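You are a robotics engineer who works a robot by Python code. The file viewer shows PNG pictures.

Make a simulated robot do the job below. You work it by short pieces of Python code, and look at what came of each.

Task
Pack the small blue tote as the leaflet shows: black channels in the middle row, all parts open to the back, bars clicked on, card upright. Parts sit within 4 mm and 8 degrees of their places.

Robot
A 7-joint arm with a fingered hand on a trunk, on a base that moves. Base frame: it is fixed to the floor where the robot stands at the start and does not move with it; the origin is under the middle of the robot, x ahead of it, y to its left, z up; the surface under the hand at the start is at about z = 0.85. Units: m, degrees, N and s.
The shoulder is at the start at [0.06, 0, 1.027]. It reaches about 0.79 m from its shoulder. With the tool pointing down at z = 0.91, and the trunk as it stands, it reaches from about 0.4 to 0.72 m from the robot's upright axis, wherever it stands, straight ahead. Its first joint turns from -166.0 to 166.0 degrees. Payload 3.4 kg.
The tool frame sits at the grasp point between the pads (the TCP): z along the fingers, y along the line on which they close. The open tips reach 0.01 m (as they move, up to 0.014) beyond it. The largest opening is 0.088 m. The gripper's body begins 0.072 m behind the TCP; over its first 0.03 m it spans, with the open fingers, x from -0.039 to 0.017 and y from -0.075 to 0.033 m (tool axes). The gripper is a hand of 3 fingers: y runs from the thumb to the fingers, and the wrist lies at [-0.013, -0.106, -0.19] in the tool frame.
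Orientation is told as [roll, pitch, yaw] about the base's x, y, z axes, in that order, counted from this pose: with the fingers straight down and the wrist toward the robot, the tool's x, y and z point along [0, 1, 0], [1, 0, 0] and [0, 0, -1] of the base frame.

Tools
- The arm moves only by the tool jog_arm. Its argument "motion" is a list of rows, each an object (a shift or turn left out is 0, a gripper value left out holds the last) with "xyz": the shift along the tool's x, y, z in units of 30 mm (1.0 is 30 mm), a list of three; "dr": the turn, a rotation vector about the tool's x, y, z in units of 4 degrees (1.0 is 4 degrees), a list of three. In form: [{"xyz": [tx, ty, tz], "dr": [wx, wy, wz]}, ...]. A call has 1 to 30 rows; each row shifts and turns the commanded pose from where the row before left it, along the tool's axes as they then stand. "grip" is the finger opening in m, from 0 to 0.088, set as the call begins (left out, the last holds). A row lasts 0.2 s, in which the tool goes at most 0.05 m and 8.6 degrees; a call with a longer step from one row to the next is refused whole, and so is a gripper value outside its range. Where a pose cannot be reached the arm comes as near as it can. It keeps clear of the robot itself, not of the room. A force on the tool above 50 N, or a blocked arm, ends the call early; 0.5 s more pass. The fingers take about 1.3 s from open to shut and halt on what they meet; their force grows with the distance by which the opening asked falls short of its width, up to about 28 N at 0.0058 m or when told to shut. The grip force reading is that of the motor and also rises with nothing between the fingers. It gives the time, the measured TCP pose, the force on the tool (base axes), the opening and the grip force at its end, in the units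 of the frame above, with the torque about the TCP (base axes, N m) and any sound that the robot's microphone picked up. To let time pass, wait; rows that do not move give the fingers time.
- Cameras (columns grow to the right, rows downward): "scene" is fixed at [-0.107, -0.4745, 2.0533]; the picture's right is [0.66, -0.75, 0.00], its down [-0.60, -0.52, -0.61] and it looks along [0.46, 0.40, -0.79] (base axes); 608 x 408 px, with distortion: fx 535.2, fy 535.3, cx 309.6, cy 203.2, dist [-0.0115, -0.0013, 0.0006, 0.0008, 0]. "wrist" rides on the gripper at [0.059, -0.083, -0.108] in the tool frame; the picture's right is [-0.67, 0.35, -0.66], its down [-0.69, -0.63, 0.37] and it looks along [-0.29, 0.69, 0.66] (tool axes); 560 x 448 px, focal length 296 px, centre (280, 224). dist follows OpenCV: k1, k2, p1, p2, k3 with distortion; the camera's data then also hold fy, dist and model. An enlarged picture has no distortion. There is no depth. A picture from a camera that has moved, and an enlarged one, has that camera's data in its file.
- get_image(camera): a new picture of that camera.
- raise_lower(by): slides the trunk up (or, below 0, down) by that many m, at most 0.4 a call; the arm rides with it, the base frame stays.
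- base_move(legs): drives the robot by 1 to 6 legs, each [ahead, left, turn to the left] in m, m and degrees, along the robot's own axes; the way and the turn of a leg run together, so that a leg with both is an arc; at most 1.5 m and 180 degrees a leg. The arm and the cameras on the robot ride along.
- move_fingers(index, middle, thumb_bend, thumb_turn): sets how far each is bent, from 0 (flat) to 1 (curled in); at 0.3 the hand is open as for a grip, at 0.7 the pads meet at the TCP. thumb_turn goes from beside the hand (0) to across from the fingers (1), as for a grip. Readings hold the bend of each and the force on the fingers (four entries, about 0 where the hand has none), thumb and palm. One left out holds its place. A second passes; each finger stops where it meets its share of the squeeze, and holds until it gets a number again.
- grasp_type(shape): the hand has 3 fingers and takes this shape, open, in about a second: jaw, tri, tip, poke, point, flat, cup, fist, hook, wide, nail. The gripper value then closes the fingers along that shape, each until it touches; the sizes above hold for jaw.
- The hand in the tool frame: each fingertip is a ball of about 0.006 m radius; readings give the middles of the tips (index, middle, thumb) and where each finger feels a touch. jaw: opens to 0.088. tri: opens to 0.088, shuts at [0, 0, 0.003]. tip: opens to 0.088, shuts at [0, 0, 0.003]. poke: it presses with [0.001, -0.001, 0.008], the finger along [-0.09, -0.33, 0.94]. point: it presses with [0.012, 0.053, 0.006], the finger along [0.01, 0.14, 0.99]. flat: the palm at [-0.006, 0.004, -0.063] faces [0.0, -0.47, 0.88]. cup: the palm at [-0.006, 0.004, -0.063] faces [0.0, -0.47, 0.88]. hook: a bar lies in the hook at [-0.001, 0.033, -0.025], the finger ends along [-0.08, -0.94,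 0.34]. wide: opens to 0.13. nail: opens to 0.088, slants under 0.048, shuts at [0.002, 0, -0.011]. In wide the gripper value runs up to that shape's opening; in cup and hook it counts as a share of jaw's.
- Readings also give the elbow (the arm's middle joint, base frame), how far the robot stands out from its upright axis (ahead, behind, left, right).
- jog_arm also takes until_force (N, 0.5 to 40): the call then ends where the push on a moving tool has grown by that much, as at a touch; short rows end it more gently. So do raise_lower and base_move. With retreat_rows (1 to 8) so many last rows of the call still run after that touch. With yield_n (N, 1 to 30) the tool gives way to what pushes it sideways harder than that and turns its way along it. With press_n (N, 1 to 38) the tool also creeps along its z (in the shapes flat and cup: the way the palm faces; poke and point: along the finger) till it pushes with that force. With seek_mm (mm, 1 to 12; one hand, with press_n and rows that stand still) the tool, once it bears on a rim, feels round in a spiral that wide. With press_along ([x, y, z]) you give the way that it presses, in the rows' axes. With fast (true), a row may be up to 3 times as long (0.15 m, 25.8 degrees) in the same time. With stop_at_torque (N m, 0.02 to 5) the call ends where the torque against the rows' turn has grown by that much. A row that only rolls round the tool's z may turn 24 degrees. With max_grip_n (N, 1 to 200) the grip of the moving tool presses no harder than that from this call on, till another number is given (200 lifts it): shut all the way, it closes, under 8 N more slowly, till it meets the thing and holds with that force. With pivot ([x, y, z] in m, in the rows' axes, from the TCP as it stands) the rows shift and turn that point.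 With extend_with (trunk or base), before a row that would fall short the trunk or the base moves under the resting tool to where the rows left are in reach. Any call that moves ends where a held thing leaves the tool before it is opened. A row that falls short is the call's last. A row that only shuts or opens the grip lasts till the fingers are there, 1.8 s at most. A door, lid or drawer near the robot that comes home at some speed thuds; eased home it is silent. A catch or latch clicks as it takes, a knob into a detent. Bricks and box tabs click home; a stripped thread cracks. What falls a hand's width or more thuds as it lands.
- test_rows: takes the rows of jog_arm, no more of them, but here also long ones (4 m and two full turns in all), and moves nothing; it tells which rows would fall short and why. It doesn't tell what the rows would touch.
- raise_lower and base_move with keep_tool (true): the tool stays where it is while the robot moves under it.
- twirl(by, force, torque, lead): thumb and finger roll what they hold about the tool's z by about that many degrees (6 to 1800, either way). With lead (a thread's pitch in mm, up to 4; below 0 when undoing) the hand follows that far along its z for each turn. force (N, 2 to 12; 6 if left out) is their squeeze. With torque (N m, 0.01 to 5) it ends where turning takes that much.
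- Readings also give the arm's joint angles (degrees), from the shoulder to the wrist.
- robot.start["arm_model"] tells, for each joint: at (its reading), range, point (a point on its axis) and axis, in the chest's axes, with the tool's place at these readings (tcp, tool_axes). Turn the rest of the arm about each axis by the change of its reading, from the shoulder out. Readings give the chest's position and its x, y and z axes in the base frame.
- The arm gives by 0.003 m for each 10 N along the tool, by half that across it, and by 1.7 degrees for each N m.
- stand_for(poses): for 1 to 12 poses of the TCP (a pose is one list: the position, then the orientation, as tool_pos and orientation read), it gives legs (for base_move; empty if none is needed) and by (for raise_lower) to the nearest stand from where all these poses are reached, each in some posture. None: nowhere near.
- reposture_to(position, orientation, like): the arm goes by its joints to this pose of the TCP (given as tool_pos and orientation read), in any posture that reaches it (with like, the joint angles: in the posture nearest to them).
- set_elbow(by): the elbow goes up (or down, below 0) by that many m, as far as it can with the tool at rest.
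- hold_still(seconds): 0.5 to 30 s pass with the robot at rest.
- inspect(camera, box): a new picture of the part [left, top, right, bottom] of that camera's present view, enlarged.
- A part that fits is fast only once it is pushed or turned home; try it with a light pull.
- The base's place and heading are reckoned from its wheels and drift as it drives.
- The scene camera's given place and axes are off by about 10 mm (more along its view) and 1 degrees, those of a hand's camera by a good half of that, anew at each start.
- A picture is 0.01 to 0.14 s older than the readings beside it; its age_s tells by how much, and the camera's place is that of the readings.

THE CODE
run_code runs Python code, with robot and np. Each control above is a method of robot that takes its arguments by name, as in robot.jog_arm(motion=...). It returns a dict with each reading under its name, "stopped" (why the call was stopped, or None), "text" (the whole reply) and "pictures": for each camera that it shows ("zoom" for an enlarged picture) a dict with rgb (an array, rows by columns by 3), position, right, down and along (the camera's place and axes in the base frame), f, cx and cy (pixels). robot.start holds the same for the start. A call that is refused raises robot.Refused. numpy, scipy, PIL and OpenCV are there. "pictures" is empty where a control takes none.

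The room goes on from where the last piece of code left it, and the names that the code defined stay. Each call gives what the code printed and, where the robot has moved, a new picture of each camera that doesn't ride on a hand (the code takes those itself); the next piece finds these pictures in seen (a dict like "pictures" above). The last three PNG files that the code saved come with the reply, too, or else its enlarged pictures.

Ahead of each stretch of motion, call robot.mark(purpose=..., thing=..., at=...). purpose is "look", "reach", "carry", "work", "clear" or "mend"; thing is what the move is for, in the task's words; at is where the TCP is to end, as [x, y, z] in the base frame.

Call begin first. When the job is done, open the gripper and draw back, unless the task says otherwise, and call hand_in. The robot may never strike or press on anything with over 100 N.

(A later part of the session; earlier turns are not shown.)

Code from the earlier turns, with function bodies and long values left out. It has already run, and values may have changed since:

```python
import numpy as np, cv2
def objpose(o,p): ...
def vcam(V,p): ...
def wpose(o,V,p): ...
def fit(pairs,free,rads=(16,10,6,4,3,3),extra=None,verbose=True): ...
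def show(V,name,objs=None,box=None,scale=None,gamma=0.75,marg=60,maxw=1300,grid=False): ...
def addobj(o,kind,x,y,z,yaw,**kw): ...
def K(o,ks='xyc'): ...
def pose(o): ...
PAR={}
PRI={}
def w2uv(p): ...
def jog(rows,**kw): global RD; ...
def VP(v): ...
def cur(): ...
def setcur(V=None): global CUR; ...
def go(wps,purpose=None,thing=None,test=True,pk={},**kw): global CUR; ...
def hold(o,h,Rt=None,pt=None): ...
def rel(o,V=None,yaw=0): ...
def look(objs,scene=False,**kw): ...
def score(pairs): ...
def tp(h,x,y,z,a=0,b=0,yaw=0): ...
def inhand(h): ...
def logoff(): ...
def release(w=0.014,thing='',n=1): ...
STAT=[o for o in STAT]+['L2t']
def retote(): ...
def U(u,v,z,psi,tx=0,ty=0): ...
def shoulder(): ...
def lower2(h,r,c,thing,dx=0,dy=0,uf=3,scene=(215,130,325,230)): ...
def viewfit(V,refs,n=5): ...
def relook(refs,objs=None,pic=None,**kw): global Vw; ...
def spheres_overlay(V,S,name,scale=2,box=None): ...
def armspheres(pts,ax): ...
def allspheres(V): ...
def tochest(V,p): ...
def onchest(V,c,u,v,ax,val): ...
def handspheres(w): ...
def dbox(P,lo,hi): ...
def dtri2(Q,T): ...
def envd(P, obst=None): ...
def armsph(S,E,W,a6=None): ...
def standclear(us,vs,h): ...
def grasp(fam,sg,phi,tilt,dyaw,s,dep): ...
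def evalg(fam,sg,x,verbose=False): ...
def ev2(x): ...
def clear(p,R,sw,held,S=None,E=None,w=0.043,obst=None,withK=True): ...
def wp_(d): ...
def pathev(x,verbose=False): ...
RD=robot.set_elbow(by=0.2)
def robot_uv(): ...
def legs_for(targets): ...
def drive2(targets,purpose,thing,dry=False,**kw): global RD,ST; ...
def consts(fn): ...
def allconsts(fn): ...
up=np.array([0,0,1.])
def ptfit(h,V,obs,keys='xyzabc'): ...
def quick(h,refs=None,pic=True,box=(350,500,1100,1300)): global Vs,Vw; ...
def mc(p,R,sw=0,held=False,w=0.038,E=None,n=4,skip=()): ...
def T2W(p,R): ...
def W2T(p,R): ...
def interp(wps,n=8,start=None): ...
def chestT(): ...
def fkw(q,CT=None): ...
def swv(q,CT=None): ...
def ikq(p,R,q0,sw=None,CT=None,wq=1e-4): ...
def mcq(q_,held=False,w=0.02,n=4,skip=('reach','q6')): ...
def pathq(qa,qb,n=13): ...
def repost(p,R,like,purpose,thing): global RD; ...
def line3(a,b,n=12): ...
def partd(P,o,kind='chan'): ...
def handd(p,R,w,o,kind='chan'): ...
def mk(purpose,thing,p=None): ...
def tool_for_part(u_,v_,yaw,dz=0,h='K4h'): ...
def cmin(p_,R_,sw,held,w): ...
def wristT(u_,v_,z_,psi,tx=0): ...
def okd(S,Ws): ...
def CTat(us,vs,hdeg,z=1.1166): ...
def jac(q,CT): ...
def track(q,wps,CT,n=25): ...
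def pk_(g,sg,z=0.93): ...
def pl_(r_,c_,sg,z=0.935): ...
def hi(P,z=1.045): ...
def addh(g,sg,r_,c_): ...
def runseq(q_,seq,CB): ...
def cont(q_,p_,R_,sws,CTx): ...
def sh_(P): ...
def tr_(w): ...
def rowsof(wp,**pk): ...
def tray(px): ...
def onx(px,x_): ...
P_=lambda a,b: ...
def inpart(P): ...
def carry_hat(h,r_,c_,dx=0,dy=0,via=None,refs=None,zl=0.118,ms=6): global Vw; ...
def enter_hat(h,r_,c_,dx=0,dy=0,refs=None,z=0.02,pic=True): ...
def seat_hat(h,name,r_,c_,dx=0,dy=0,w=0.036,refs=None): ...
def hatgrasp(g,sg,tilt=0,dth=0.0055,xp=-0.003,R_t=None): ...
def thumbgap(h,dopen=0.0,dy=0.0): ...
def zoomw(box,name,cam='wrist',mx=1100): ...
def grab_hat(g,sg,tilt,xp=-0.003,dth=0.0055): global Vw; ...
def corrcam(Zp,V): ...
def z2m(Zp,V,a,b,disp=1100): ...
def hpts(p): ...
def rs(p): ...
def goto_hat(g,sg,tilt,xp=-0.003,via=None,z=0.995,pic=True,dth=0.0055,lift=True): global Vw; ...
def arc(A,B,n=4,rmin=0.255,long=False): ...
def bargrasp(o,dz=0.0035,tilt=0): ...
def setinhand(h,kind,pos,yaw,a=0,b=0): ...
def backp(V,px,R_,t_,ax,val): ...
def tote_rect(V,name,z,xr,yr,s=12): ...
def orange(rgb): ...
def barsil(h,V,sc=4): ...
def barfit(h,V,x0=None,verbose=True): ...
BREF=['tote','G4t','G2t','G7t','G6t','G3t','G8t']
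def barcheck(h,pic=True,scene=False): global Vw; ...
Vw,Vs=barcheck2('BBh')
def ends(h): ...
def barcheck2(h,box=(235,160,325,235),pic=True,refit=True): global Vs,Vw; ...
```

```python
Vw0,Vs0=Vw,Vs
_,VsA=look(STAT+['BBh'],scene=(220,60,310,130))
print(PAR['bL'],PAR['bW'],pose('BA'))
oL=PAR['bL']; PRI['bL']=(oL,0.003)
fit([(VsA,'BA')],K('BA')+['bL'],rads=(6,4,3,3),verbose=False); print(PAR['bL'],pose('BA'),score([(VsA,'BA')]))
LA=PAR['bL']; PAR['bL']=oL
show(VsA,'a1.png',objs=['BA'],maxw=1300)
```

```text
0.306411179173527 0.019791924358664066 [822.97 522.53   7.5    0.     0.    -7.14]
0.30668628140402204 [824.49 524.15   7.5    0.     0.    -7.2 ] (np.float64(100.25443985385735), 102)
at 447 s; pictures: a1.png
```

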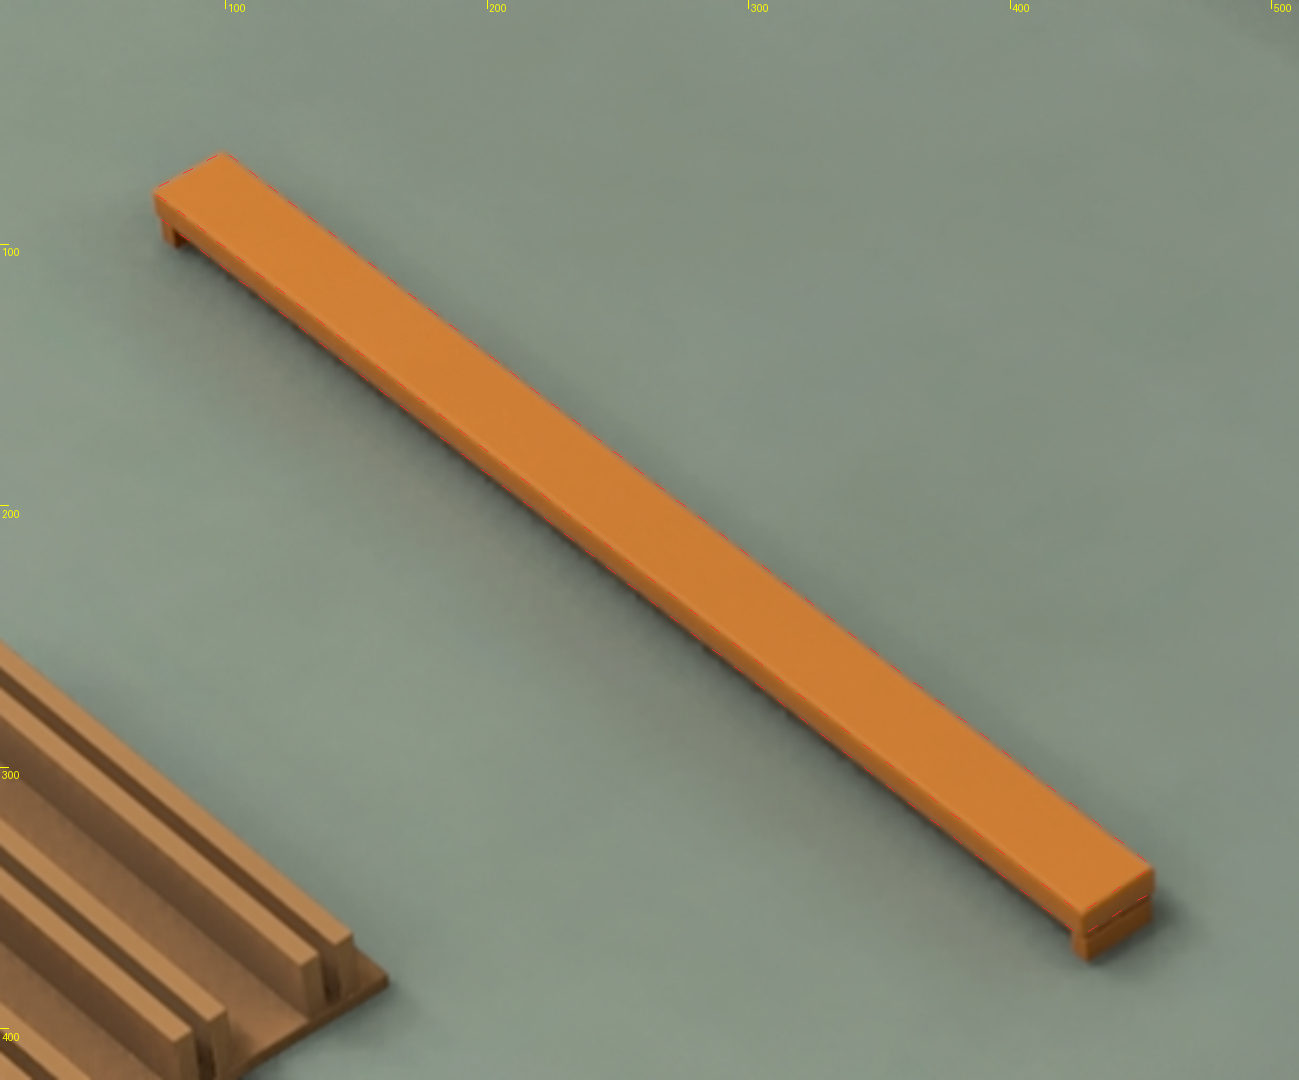

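```python
PAR['bL']=0.3066
Vw,Vs=Vw0,Vs0
go([tp('BBh',-0.0245,-0.001,0.111),tp('BBh',-0.0245,-0.001,0.1088)],'carry','bar',pk=dict(v=0.002,w=0.4,acc=0.0015,rnd=0.0005,vend=0.001))
barcheck2('BBh');
```

```text
stopped None t 447.8 world [488.6 236.2 967.5] ori [-1.34 -0.65 -6.33] F [1.3, -0.6, -0.4] T [0.02, 0.0, 0.0] w 0.0138 7.7 ff [5.1, 2.9, 0.0, 0.0, 8.0, 0.0] q [-74.0, -30.8, -109.2, 126.2, -15.1, 13.8, -33.1] chest 1.117 {'touch': [[0.0032, 0.0092, 0.0031], [-0.0085, 0.0083, 0.0028], [0.0, -0.0125, 0.0033]]}
  rows 4 miss [ 1.04 -0.39  1.49] [-0.06 -0.12 -0.03]
scores [142. 153.] [59. 65.] [ 86. 103.] [166. 193.]
bar [-23.63  -0.98 109.64] [ 0.07 -0.04  0.01] left hook [-23.7 147.6 109.8] right hook [ -23.6 -149.6  109.5] in hand [-5.65 -2.03  7.04] [0.59 1.45 0.75]
at 448 s; pictures: scene, a2.png, a1.png
```

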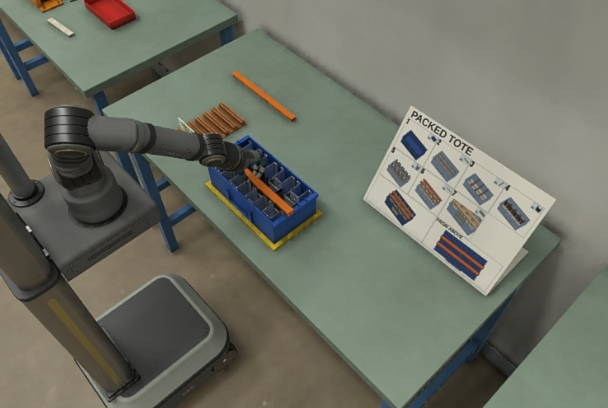

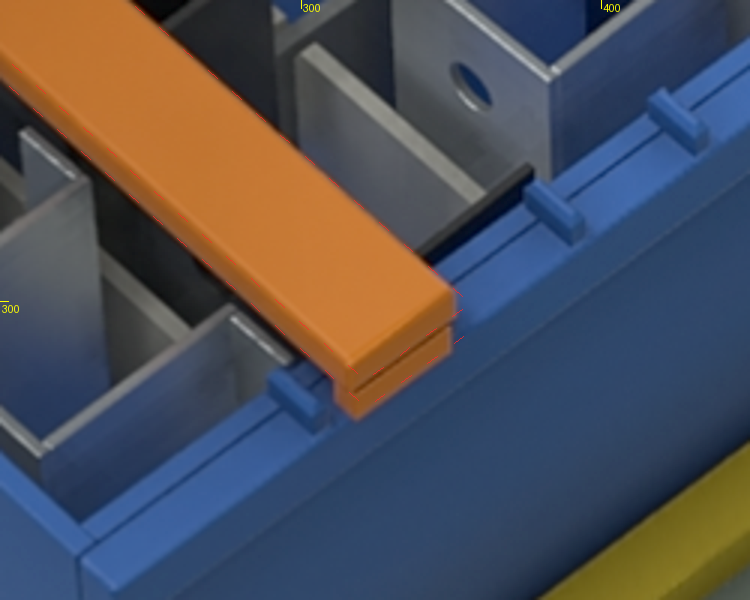

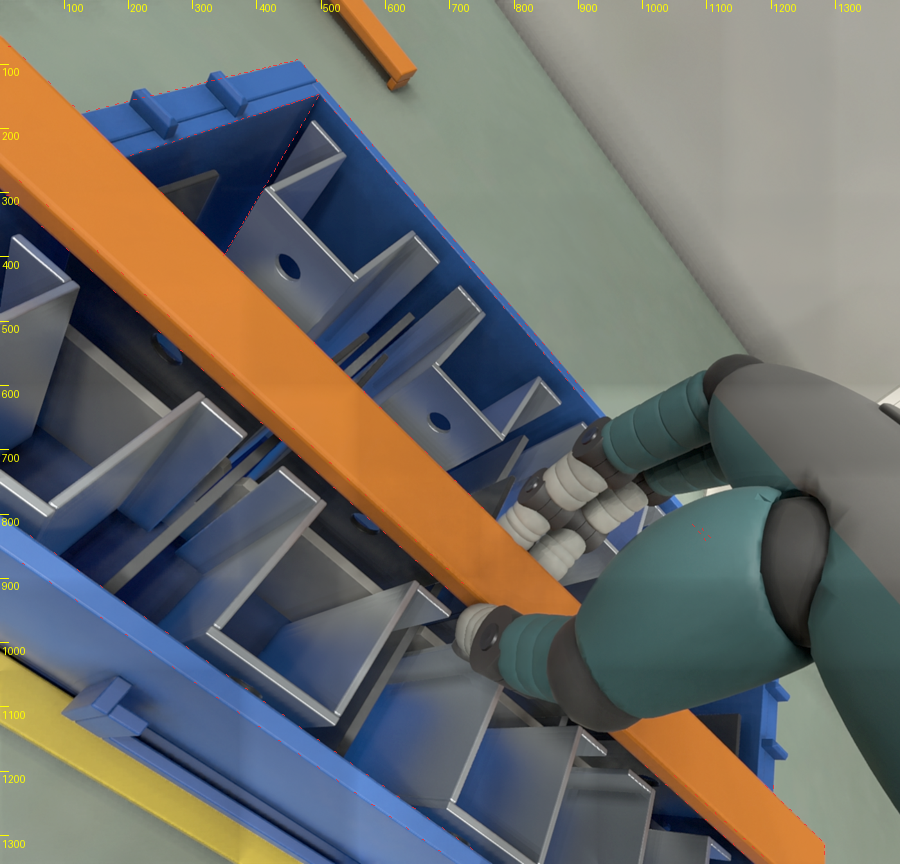

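```python
go([tp('BBh',-0.0243,-0.0008,0.108),tp('BBh',-0.0243,-0.0008,0.0975)],'carry','bar',pk=dict(v=0.0015,w=0.3,acc=0.001,rnd=0.0005,vend=0.001),until_force=3)
print(RD['text'][-600:])
barcheck2('BBh');
```

```text
stopped stopped in row 7: the force on the tool changed by as much as was asked; the commanded pose now lies on the row's line, as far along as the tool got t 449.7 world [486.9 236.1 961. ] ori [-1.41 -0.62 -6.26] F [0.3, -1.6, 0.0] T [-0.01, 0.01, 0.02] w 0.0138 8.0 ff [4.9, 3.1, 0.0, 0.0, 8.1, 0.0] q [-75.2, -31.3, -110.6, 126.5, -15.6, 12.9, -33.0] chest 1.117 {'touch': [[0.0036, 0.0084, 0.0028], [-0.0091, 0.0083, 0.003], [0.0007, -0.0124, 0.0026]], 'stopped in row 7': "the force on the tool changed by as much as was asked; the commanded pose now lies on the row's line, as far along as the tool got"}
  rows 9 miss [-0.99 -0.72  6.39] [ 0.02 -0.04  0.04]
 0.003], [0.0007, -0.0124, 0.0026]]
joint angles: [-75.2, -31.3, -110.6, 126.5, -15.6, 12.9, -33.0]
elbow: [0.1438, 0.3376, 1.3313]
joints allow a turn about the tool's z of: [20.0, -180.0]
trunk travel left (down, up): [-0.591, -0.001]
robot x, y, heading: [0.1061, 0.4889, -7.1]
stands out: [0.45, 0.275, 0.266, 0.281]
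chest position: [0.1081, 0.4884, 1.117]
chest axes: [[0.9926, -0.1216, 0.0006], [0.1216, 0.9926, 0.0002], [-0.0007, -0.0001, 1.0]]
stopped in row 7: the force on the tool changed by as much as was asked; the commanded pose now lies on the row's line, as far along as the tool got
scores [141. 152.] [59. 65.] [ 84. 100.] [172. 195.]
bar [-23.95  -1.39 104.35] [-1.08 -0.22  0.05] left hook [-24.1 147.2 101.6] right hook [ -23.8 -150.   107.1] in hand [-6.08 -1.96  6.93] [0.42 0.3  0.7 ]
at 450 s; pictures: scene, a2.png, a1.png
```

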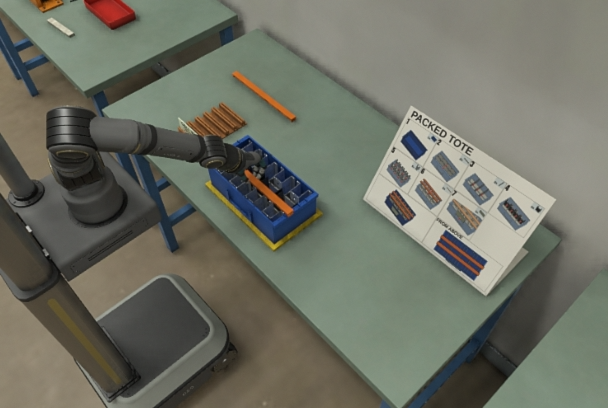

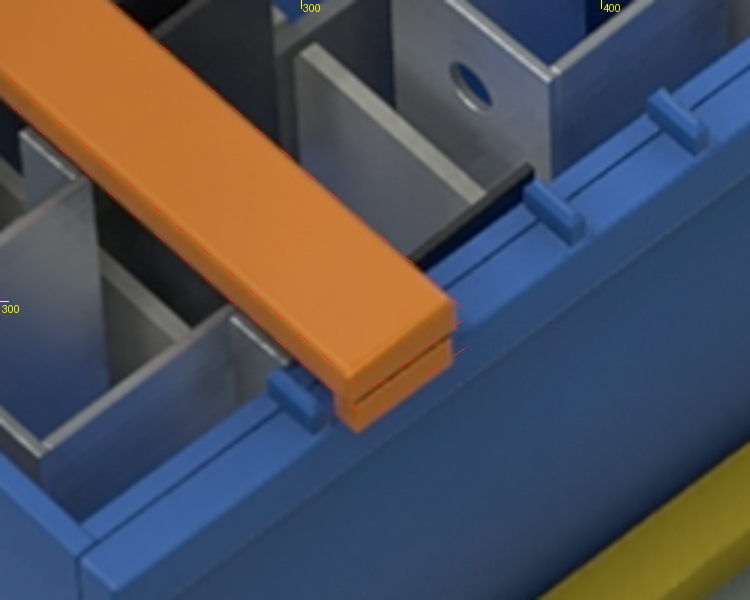

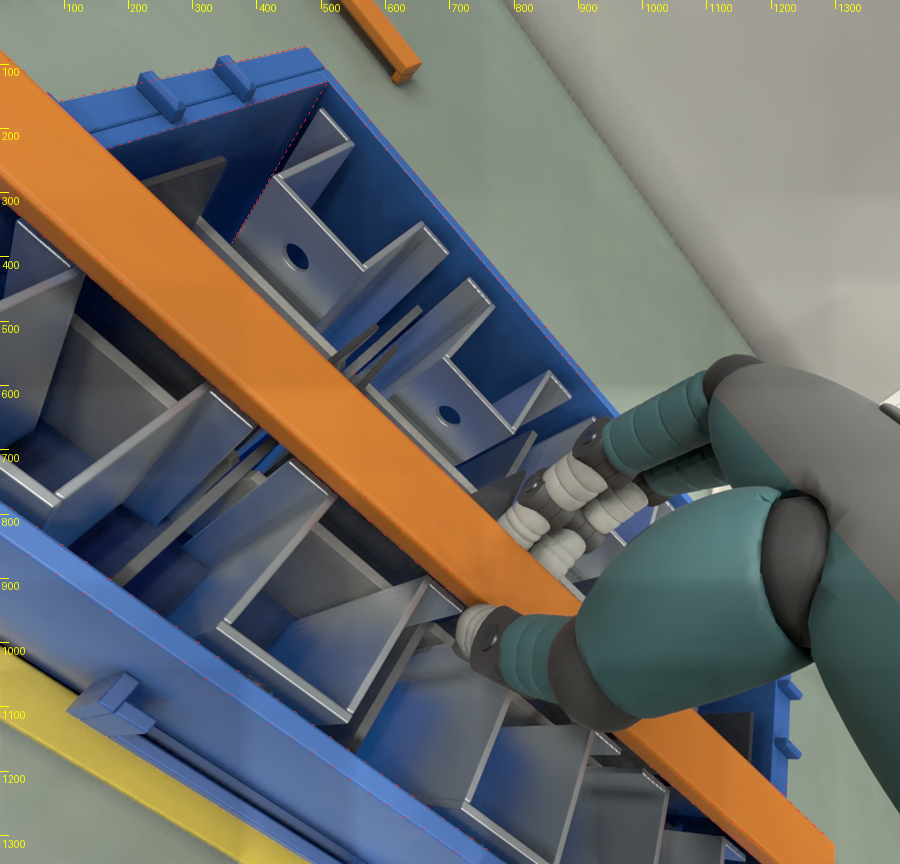

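```python
Rt_,tt_=objpose('tote',PAR); ey=Rt_[:,1]; ex=Rt_[:,0]
def rows_world(ds):
    R_=cur()[1]; return [{'xyz':[float(v_) for v_ in R_.T@np.array(d)/0.03]} for d in ds]
mk('work','bar',cur()[0]-0.002*ey-0.003*up)
jog(rows_world([np.zeros(3)]*2+[-0.0004*ey]*5+[np.zeros(3)]*3),press_n=2.5)
print(RD['text'][-300:]); setcur()
barcheck2('BBh');
```

```text
stopped None t 451.9 world [488.3 235.  958.7] ori [-1.36 -0.59 -6.17] F [-0.7, 0.0, 0.5] T [0.01, 0.01, 0.05] w 0.0138 8.7 ff [4.9, 3.0, 0.1, 0.0, 8.2, 0.1] q [-75.8, -31.8, -111.5, 126.2, -16.0, 12.7, -33.1] chest 1.1171 {'mean force': [0.01, -0.42, -0.57], 'touch': [[0.004, 0.0083, 0.0032], [-0.0092, 0.0082, 0.0032], [-0.0002, -0.0119, 0.0028]]}
rn about the tool's z of: [20.0, -180.0]
trunk travel left (down, up): [-0.591, -0.001]
robot x, y, heading: [0.1061, 0.4889, -7.1]
stands out: [0.451, 0.275, 0.266, 0.281]
chest position: [0.1081, 0.4886, 1.1171]
chest axes: [[0.9926, -0.1215, 0.0006], [0.1215, 0.9926, 0.0], [-0.0006, 0.0001, 1.0]]
scores [139. 149.] [59. 65.] [ 87. 103.] [162. 187.]
bar [-23.66  -2.67 101.58] [ 0.25 -0.41  0.13] left hook [-24.  145.9 102.2] right hook [ -23.3 -151.3  100.9] in hand [-5.71 -1.99  7.05] [0.24 1.61 0.68]
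at 452 s; pictures: scene, a2.png, a1.png
```

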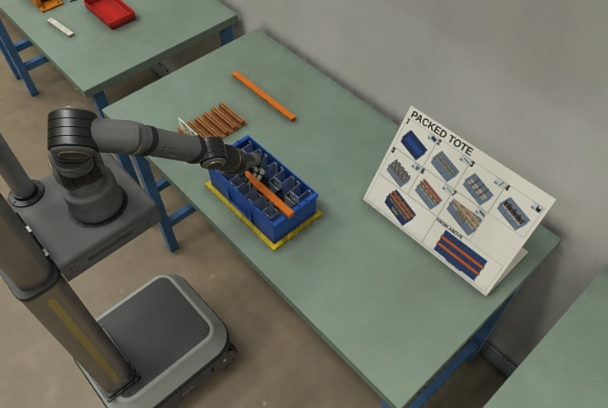

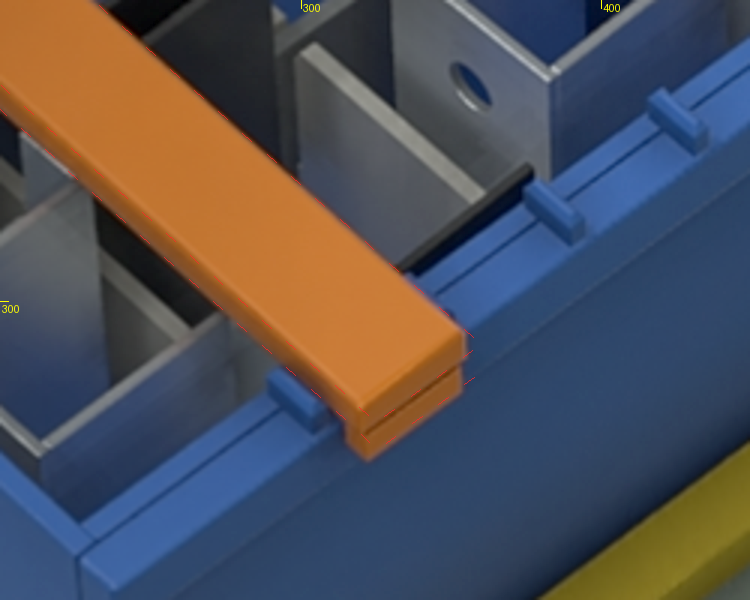

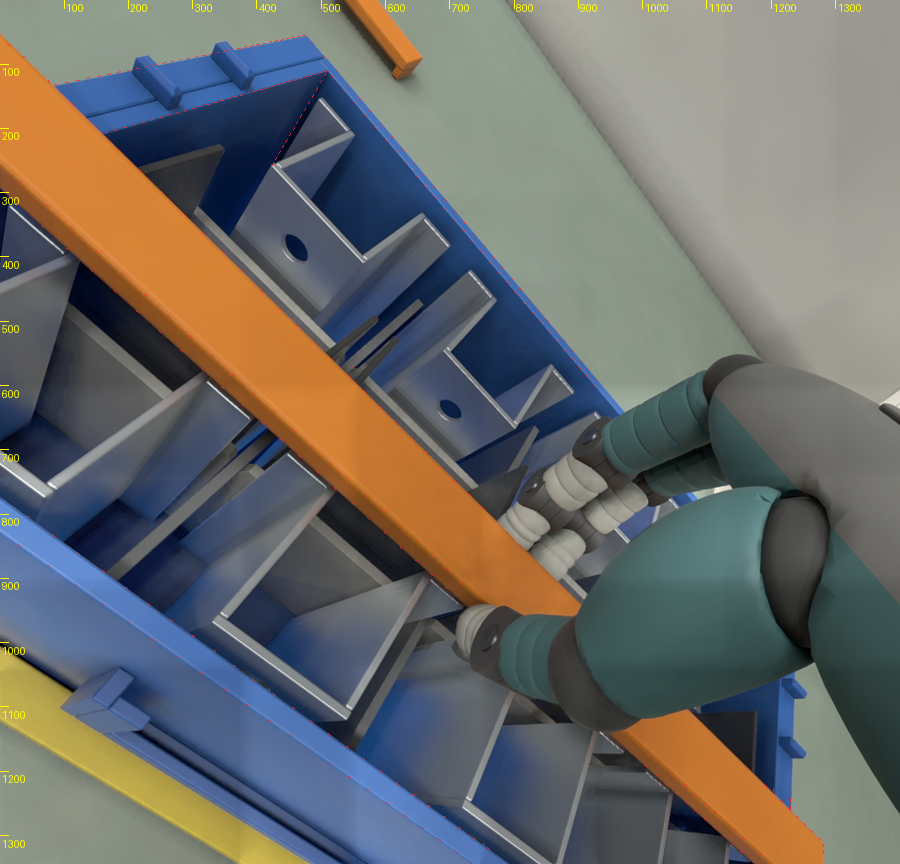

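```python
def snd():
    print({k:RD[k] for k in RD if 'sound' in k.lower() or 'hear' in k.lower() or 'click' in str(RD[k]).lower() and k not in ('text','pictures')}, [l for l in RD['text'].split('\n') if any(s in l.lower() for s in ('sound','click','thud','heard'))])
mk('work','bar',cur()[0]-0.003*up)
jog(rows_world([-0.0007*up]*9+[np.zeros(3)]*2),grip=0.0,max_grip_n=18,until_force=10)
snd(); setcur()
barcheck2('BBh');
```

```text
stopped stopped in row 10: the force on the tool changed by as much as was asked; the commanded pose now lies on the row's line, as far along as the tool got t 454.3 world [488.2 233.5 956.3] ori [-1.41 -0.66 -6.23] F [-1.7, -0.6, 3.5] T [-0.01, -0.01, 0.0] w 0.0138 18.3 ff [10.7, 5.9, 0.0, 0.1, 18.7, 0.0] q [-76.4, -32.0, -112.2, 126.1, -16.2, 12.3, -33.0] chest 1.117 {'touch': [[0.0063, 0.008, 0.0026], [-0.0089, 0.008, 0.0029], [0.001, -0.0113, 0.0021]], 'heard': 'snap', 'stopped in row 10': "the force on the tool changed by as much as was asked; the commanded pose now lies on the row's line, as far along as the tool got"}
{'heard': 'snap'} ['heard: snap']
scores [139. 149.] [59. 65.] [ 86. 104.] [164. 189.]
bar [-23.89  -3.4  100.13] [ 0.26 -0.69  0.2 ] left hook [-24.4 145.2 100.8] right hook [ -23.4 -152.    99.5] in hand [-5.89 -2.05  6.42] [-0.02  1.66  0.56]
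at 454 s; pictures: scene, a2.png, a1.png
```

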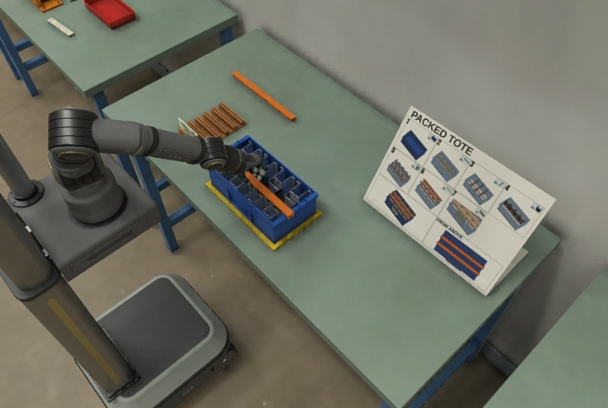

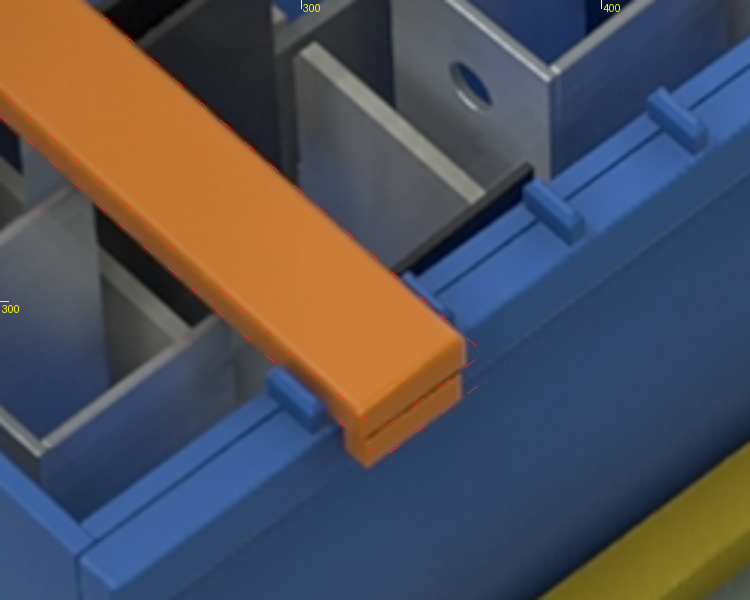

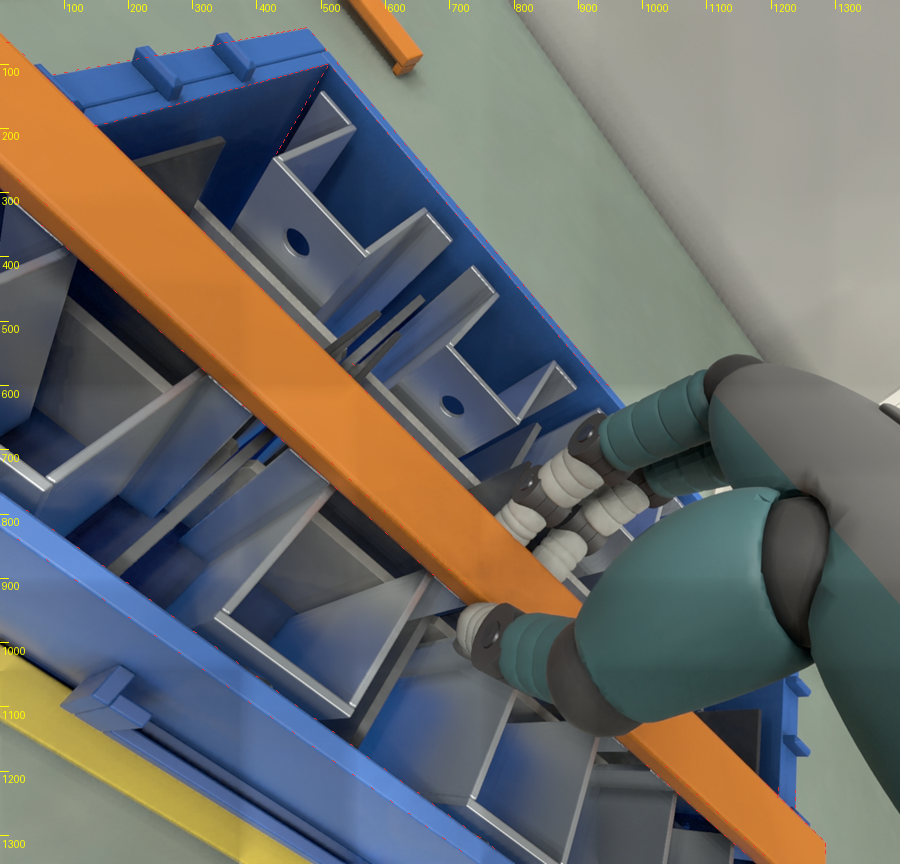

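```python
mk('work','bar',cur()[0]+0.003*up)
jog(rows_world([0.0006*up]*7+[np.zeros(3)]*3),until_force=8)
snd(); setcur()
barcheck2('BBh');
```

```text
stopped None t 456.4 world [487.8 233.7 958.6] ori [-1.43 -0.7  -6.4 ] F [-0.1, -1.9, -8.3] T [-0.01, 0.02, -0.01] w 0.0133 18.2 ff [10.6, 5.4, 0.0, 0.0, 16.4, 0.0] q [-75.6, -31.8, -111.4, 126.3, -16.1, 12.6, -33.1] chest 1.117 {'mean force': [-0.67, -1.01, -7.73], 'touch': [[0.0069, 0.0084, 0.0026], [-0.0094, 0.0085, 0.0025], [0.0008, -0.0125, 0.0024]]}
{} []
scores [139. 149.] [60. 66.] [ 88. 103.] [163. 190.]
bar [-24.22  -2.87 100.61] [ 0.29 -0.31  0.24] left hook [-24.8 145.7 101.4] right hook [ -23.6 -151.5   99.9] in hand [-5.31 -2.19  7.4 ] [0.34 1.66 0.52]
at 456 s; pictures: scene, a2.png, a1.png
```

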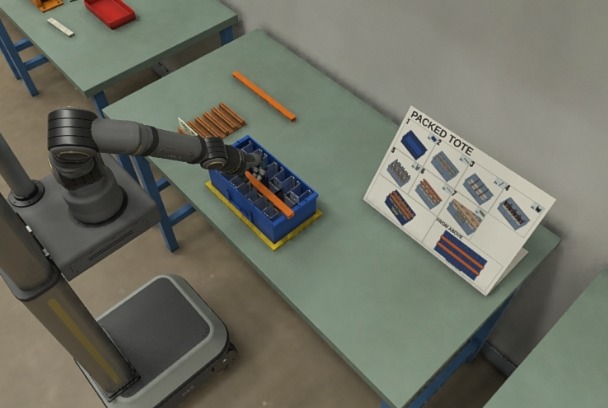

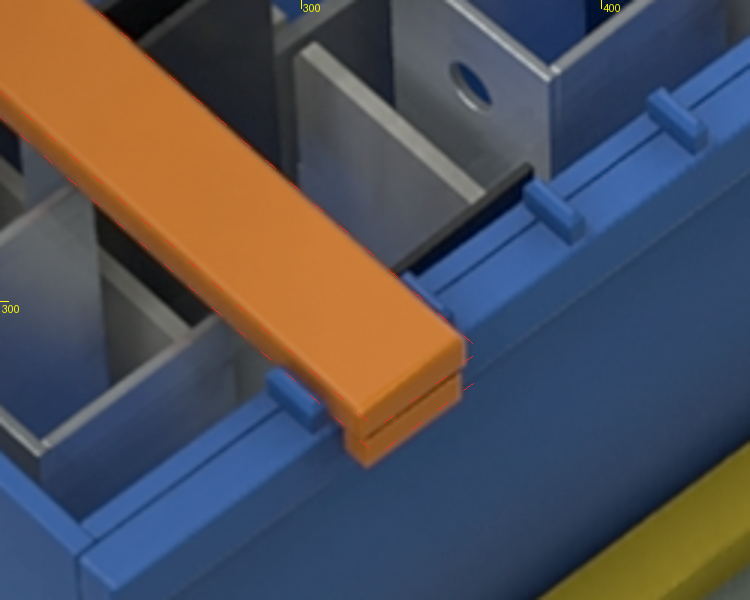

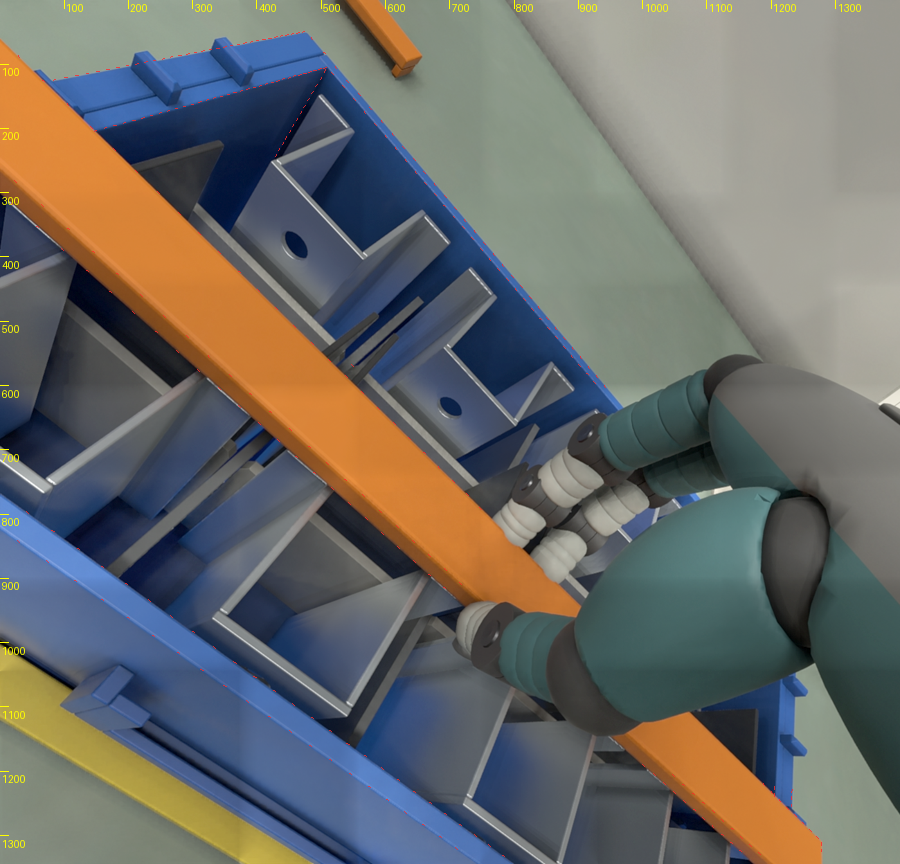

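```python
Vs_seat1=Vs; Vw_seat1=Vw
Rt_,tt_=objpose('tote',PAR)
addobj('B1t','bar',*(tt_+Rt_@np.array([-0.0245,0,0]))[:2],0.0995,PAR['tote.c']); STAT.append('B1t'); print(pose('B1t'),pose('tote'))
release(0.032,'bar'); snd(); setcur()
pa,Ra=cur(); pB,RB=bargrasp('BA',dz=0.0033)
w_=[(pa+0.05*up,Ra),(np.r_[(pa+(pB-pa)*0.45)[:2],1.0],Ra),(pB+0.07*up,RB),(pB+0.035*up,RB)]
print(tr_(w_+[(pB,RB),(pB+0.10*up,RB)]))
go(w_,'reach','bar',pk=dict(v=0.04,w=7.5,acc=0.012,rnd=0.03,vend=0.004))
Vw=look(STAT)[0]; print(pose('BA'),score([(Vw,'BA')]),'sw',swv(np.array(RD['joint angles'])))
fit([(Vw,'BA')],K('BA','xyzc'),rads=(14,10,6,4,3,3),verbose=False); print(pose('BA'),score([(Vw,'BA')]))
show(Vw,'a1.png',box=(0,0,1680,1344),maxw=1100)
```

```text
[485.23 232.24  99.5    0.     0.    -0.12] [509.54 229.22  -0.01   0.02   0.    -7.08]
stopped None t 458.6 world [486.8 233.9 957.5] ori [-1.37 -0.53 -6.38] F [0.3, 0.1, -0.1] T [-0.01, -0.03, -0.03] w 0.0301 0.0 ff [0.1, 0.1, 0.1, 0.0, 0.1, 0.0] q [-75.7, -32.0, -111.6, 126.3, -16.2, 12.6, -33.2] chest 1.117 {'mean force': [0.43, 0.1, -0.4]}
{} []
would fall short: row 3, 4, 5, 6 (row 3: joint 1, 2 at its end (1 is at the shoulder); short by 0.008 m and 0.0 degrees; another posture of the arm reaches the last pose; with extend_with the robot lo
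would fall short: row 15, 16 (row 15: joint 1, 2 at its end (1 is at the shoulder); short by 0.005 m and 0.0 degrees; another posture of the arm reaches the last pose; with extend_with the robot looks for a place from which the rows are in reach)
fingertips at the last pose, as now bent (base frame): [[0.848, 0.527, 0.898], [0.846, 0.512, 0.898], [0.803, 0.528, 0.899]]
Traceback (most recent call last):
  File "code214", line 8, in <module>
    go(w_,'reach','bar',pk=dict(v=0.04,w=7.5,acc=0.012,rnd=0.03,vend=0.004))
    ~~^^^^^^^^^^^^^^^^^^^^^^^^^^^^^^^^^^^^^^^^^^^^^^^^^^^^^^^^^^^^^^^^^^^^^^
Exception: falls short
at 459 s; pictures: scene
```

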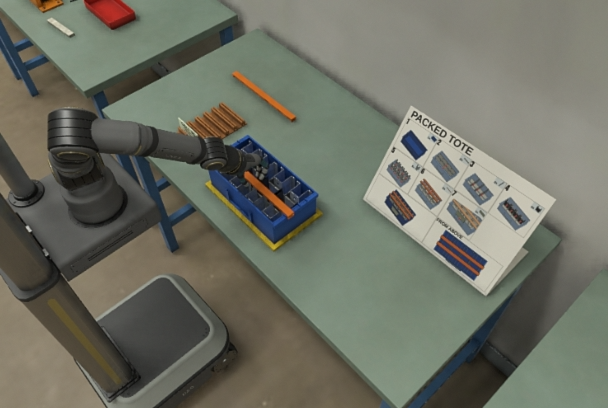

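```python
PAR['B1t.c']=PAR['tote.c']
CT=chestT(); q=np.array(RD['joint angles'])
res_=[]
for dz in (0.05,0.08):
  qa,e_,mm=track(q,[(pa+dz*up,Ra)],CT)
  for fr in (0.3,0.5,0.7,0.85,1.0):
    for z_ in (0.95,1.0,1.04):
        pv=pa+(pB-pa)*fr; pv[2]=z_
        for sw in (0.0,-0.3,0.3):
          qb,e_=ikq(pv,RB,np.array([0,40,0,90,0,30,0.]),sw,CT)
          if e_>0.002 or qb[5]<5 or qb[1]<5: continue
          dev,zm,L_=pathq(qa,qb)
          cl=min(min(v for k,v in clear(*W2T(*fkw(qa+(qb-qa)*t_,CT)[:2]),0,False,S=shoulder(),E=w2uv(fkw(qa+(qb-qa)*t_,CT)[2][3]),w=0.022).items() if k in('tote','table','panel','wall')) for t_ in np.linspace(0,1,9))
          res_.append((dev,zm,L_,cl,dz,fr,z_,sw,qb.round(0)))
res_=[r_ for r_ in res_ if r_[3]>0.035 and r_[1]>min(r_[6],pa[2]+r_[4])-0.03]; res_.sort(key=lambda r_:r_[0])
for r_ in res_[:14]: print(np.round(r_[:8],3),r_[8])
```

```text
[0.035 1.037 0.157 0.073 0.08  0.3   1.04  0.3  ] [-40.  18. -67. 115.  58.  34. -63.]
[0.048 1.007 0.177 0.043 0.05  0.3   1.04  0.3  ] [-40.  18. -67. 115.  58.  34. -63.]
[0.049 1.    0.181 0.036 0.08  0.3   1.    0.3  ] [-30.  21. -56. 118.  68.  30. -74.]
[0.062 1.    0.196 0.036 0.05  0.3   1.    0.3  ] [-30.  21. -56. 118.  68.  30. -74.]
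[0.074 1.037 0.282 0.073 0.08  0.5   1.04  0.3  ] [-32.  23. -47. 104.  46.  29. -41.]
[0.08  1.037 0.223 0.073 0.08  0.3   1.04  0.   ] [ 20.   8.  -0. 115.  29.  24. -43.]
[0.081 1.    0.236 0.036 0.08  0.3   1.    0.   ] [ 20.  13.  -0. 118.  40.  19. -54.]
[0.083 1.    0.298 0.048 0.08  0.5   1.    0.3  ] [-27.  26. -42. 106.  55.  24. -51.]
[ 0.09   1.026  0.271  0.058  0.08   0.3    1.04  -0.3  ] [ 80.  18.  67. 115. -12.  22. -10.]
[0.091 1.007 0.306 0.043 0.05  0.5   1.04  0.3  ] [-32.  23. -47. 104.  46.  29. -41.]
[0.095 1.007 0.247 0.043 0.05  0.3   1.04  0.   ] [ 20.   8.  -0. 115.  29.  24. -43.]
[0.1   1.    0.258 0.036 0.05  0.3   1.    0.   ] [ 20.  13.  -0. 118.  40.  19. -54.]
[0.1   1.    0.32  0.043 0.05  0.5   1.    0.3  ] [-27.  26. -42. 106.  55.  24. -51.]
[0.1   1.037 0.319 0.073 0.08  0.5   1.04  0.   ] [  8.  17.  -0. 104.  12.  23. -17.]
at 459 s; pictures: none, as the robot has not moved
```

```python
go([(pa+0.06*up,Ra)],'clear','bar',pk=dict(v=0.025,acc=0.008,vend=0.006))
relook(['tote','G4t','G2t','G7t','G6t','G3t','G8t'],pic=1000); Vbar1=Vw
qa=np.array(RD['joint angles'])
pv=pa+(pB-pa)*0.35; pv[2]=1.04
qb,e_=ikq(pv,RB,np.array([-40,18,-67,115,58,34,-63.]),0.3); print(qb.round(0),e_,pathq(qa,qb))
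assert pathq(qa,qb)[1]>1.0
repost(pv,RB,qb,'reach','bar')
w_=[(pB+0.08*up,RB),(pB+0.035*up,RB)]
print(tr_(w_+[(pB,RB),(pB+0.10*up,RB),U(0.60,0.42,1.0,0),U(0.5015,0.29,0.985,0),U(0.5015,0.29,0.955,0)]))
go(w_,'reach','bar',pk=dict(v=0.04,w=7.5,acc=0.012,rnd=0.03,vend=0.004))
Vw=look(STAT)[0]; print(pose('BA'),score([(Vw,'BA')]),'sw',swv(np.array(RD['joint angles'])))
fit([(Vw,'BA')],K('BA','xyzc'),rads=(14,10,6,4,3,3),verbose=False); print(pose('BA'),score([(Vw,'BA')]))
show(Vw,'a2.png',box=(0,0,1680,1344),maxw=1100)
```

```text
stopped None t 460.4 world [ 487.3  235.3 1019.2] ori [-1.49 -0.57 -6.2 ] F [0.4, -0.8, -0.2] T [0.0, 0.0, -0.01] w 0.0302 0.1 ff [0.0, 0.0, 0.0, 0.0, 0.0, 0.0] q [-62.0, -27.8, -94.9, 123.7, -11.5, 23.0, -33.1] chest 1.117 {}
  rows 6 miss [0.53 1.35 1.75] [-0.12 -0.03  0.18]
corr [0.0, 0.5, 0.1, 1.7, -1.2, -1.6] [('tote', 194, 210), ('G4t', 83, 129), ('G2t', 52, 118), ('G7t', 49, 95), ('G6t', 97, 149), ('G3t', 91, 108), ('G8t', 34, 42)]
[-38.  19. -62. 113.  55.  32. -58.] 9.547877903131495e-08 (np.float64(0.05304860544044146), np.float64(1.0190544594042195), np.float64(0.19791214116072411))
stopped None t 462.9 world [ 605.6  334.9 1040.5] ori [-0.23  0.08 -7.24] F [-0.2, 1.0, 0.4] T [0.0, -0.02, 0.0] w 0.0302 0.1 ff [0.1, 0.1, 0.0, 0.0, 0.1, 0.0] q [-34.8, 17.2, -57.5, 112.1, 52.0, 31.3, -55.9] chest 1.1167 {}
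every row is in reach
stopped None t 465.9 world [826.  525.1 902.1] ori [ 0.15 -0.03 -7.31] F [0.2, 0.2, 0.2] T [0.01, -0.02, -0.01] w 0.0302 0.1 ff [0.1, 0.1, 0.0, 0.1, 0.1, 0.0] q [-30.4, 75.6, -49.0, 46.7, 54.5, 36.2, -7.1] chest 1.1178 {}
  rows 13 miss [0.31 1.12 3.05] [ 0.14 -0.05 -0.12]
[824.49 524.15   7.5    0.     0.    -7.2 ] (np.float64(55.06444135096741), 110) sw 0.8211368071603041
[823.33 521.06   8.58   0.     0.    -7.24] (np.float64(101.82637105926385), 113)
at 466 s; pictures: scene, a1.png, a2.png
```

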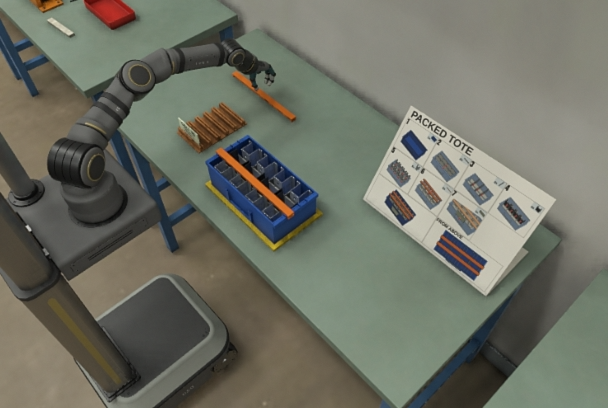

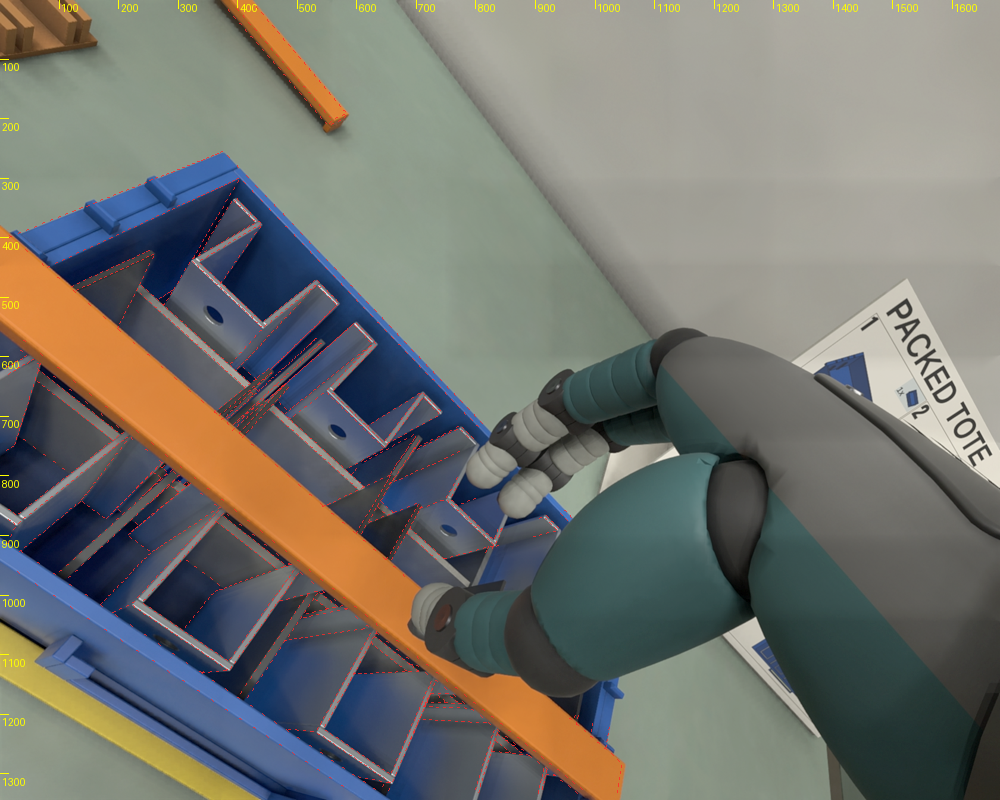

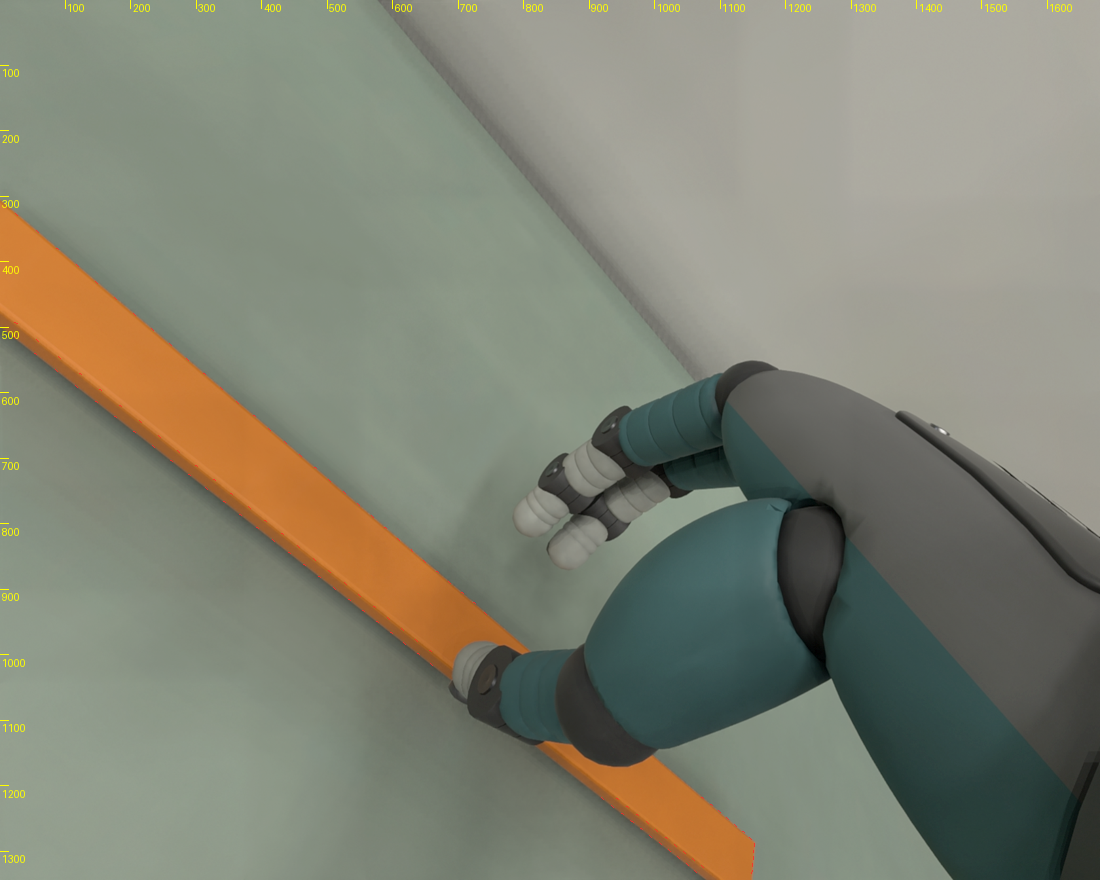

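```python
PAR['BA.x']+=0.0003; PAR['BA.y']+=0.0028; PAR['BA.z']=0.0083
pB,RB=bargrasp('BA',dz=0.0033); pB=pB+RB@np.array([0.0005,0,0])
go([(pB+0.015*up,RB),(pB,RB)],'reach','bar',pk=dict(v=0.01,w=2,acc=0.004,rnd=0.004,vend=0.002),grip=0.036)
STAT.remove('BA'); hold('BA','BAh'); Vw=look(STAT+['BAh'])[0]
print(inhand('BAh'))
fit([(Vw,'BAh')],K('BAh','xyzc'),rads=(14,10,6,4,3,3),verbose=False); print(inhand('BAh'),score([(Vw,'BAh')]),RD['fingertips'])
show(Vw,'a1.png',objs=['BAh'],box=(500,600,1400,1344),maxw=900)
```

```text
stopped None t 467.5 world [825.2 524.4 864.1] ori [ 0.09 -0.05 -7.19] F [-0.2, -0.5, 1.1] T [0.01, 0.03, -0.02] w 0.0334 0.1 ff [0.1, 0.0, 0.0, 0.1, 0.1, 0.1] q [-29.2, 79.6, -47.0, 45.1, 54.9, 32.8, -7.2] chest 1.1178 {}
  rows 7 miss [ 0.35  0.24 -0.76] [ 0.08 -0.06  0.05]
(array([-0.51, -1.21,  6.3 ]), array([ 0.05, -0.09,  0.05]))
(array([-3.42, -1.78,  6.13]), array([ 0.05, -0.09, -0.09])) (np.float64(90.55969794013937), 101) [[0.0048, 0.0243, 0.005], [-0.0104, 0.0238, 0.0043], [0.0006, -0.024, 0.0033]]
at 468 s; pictures: scene, a1.png
```

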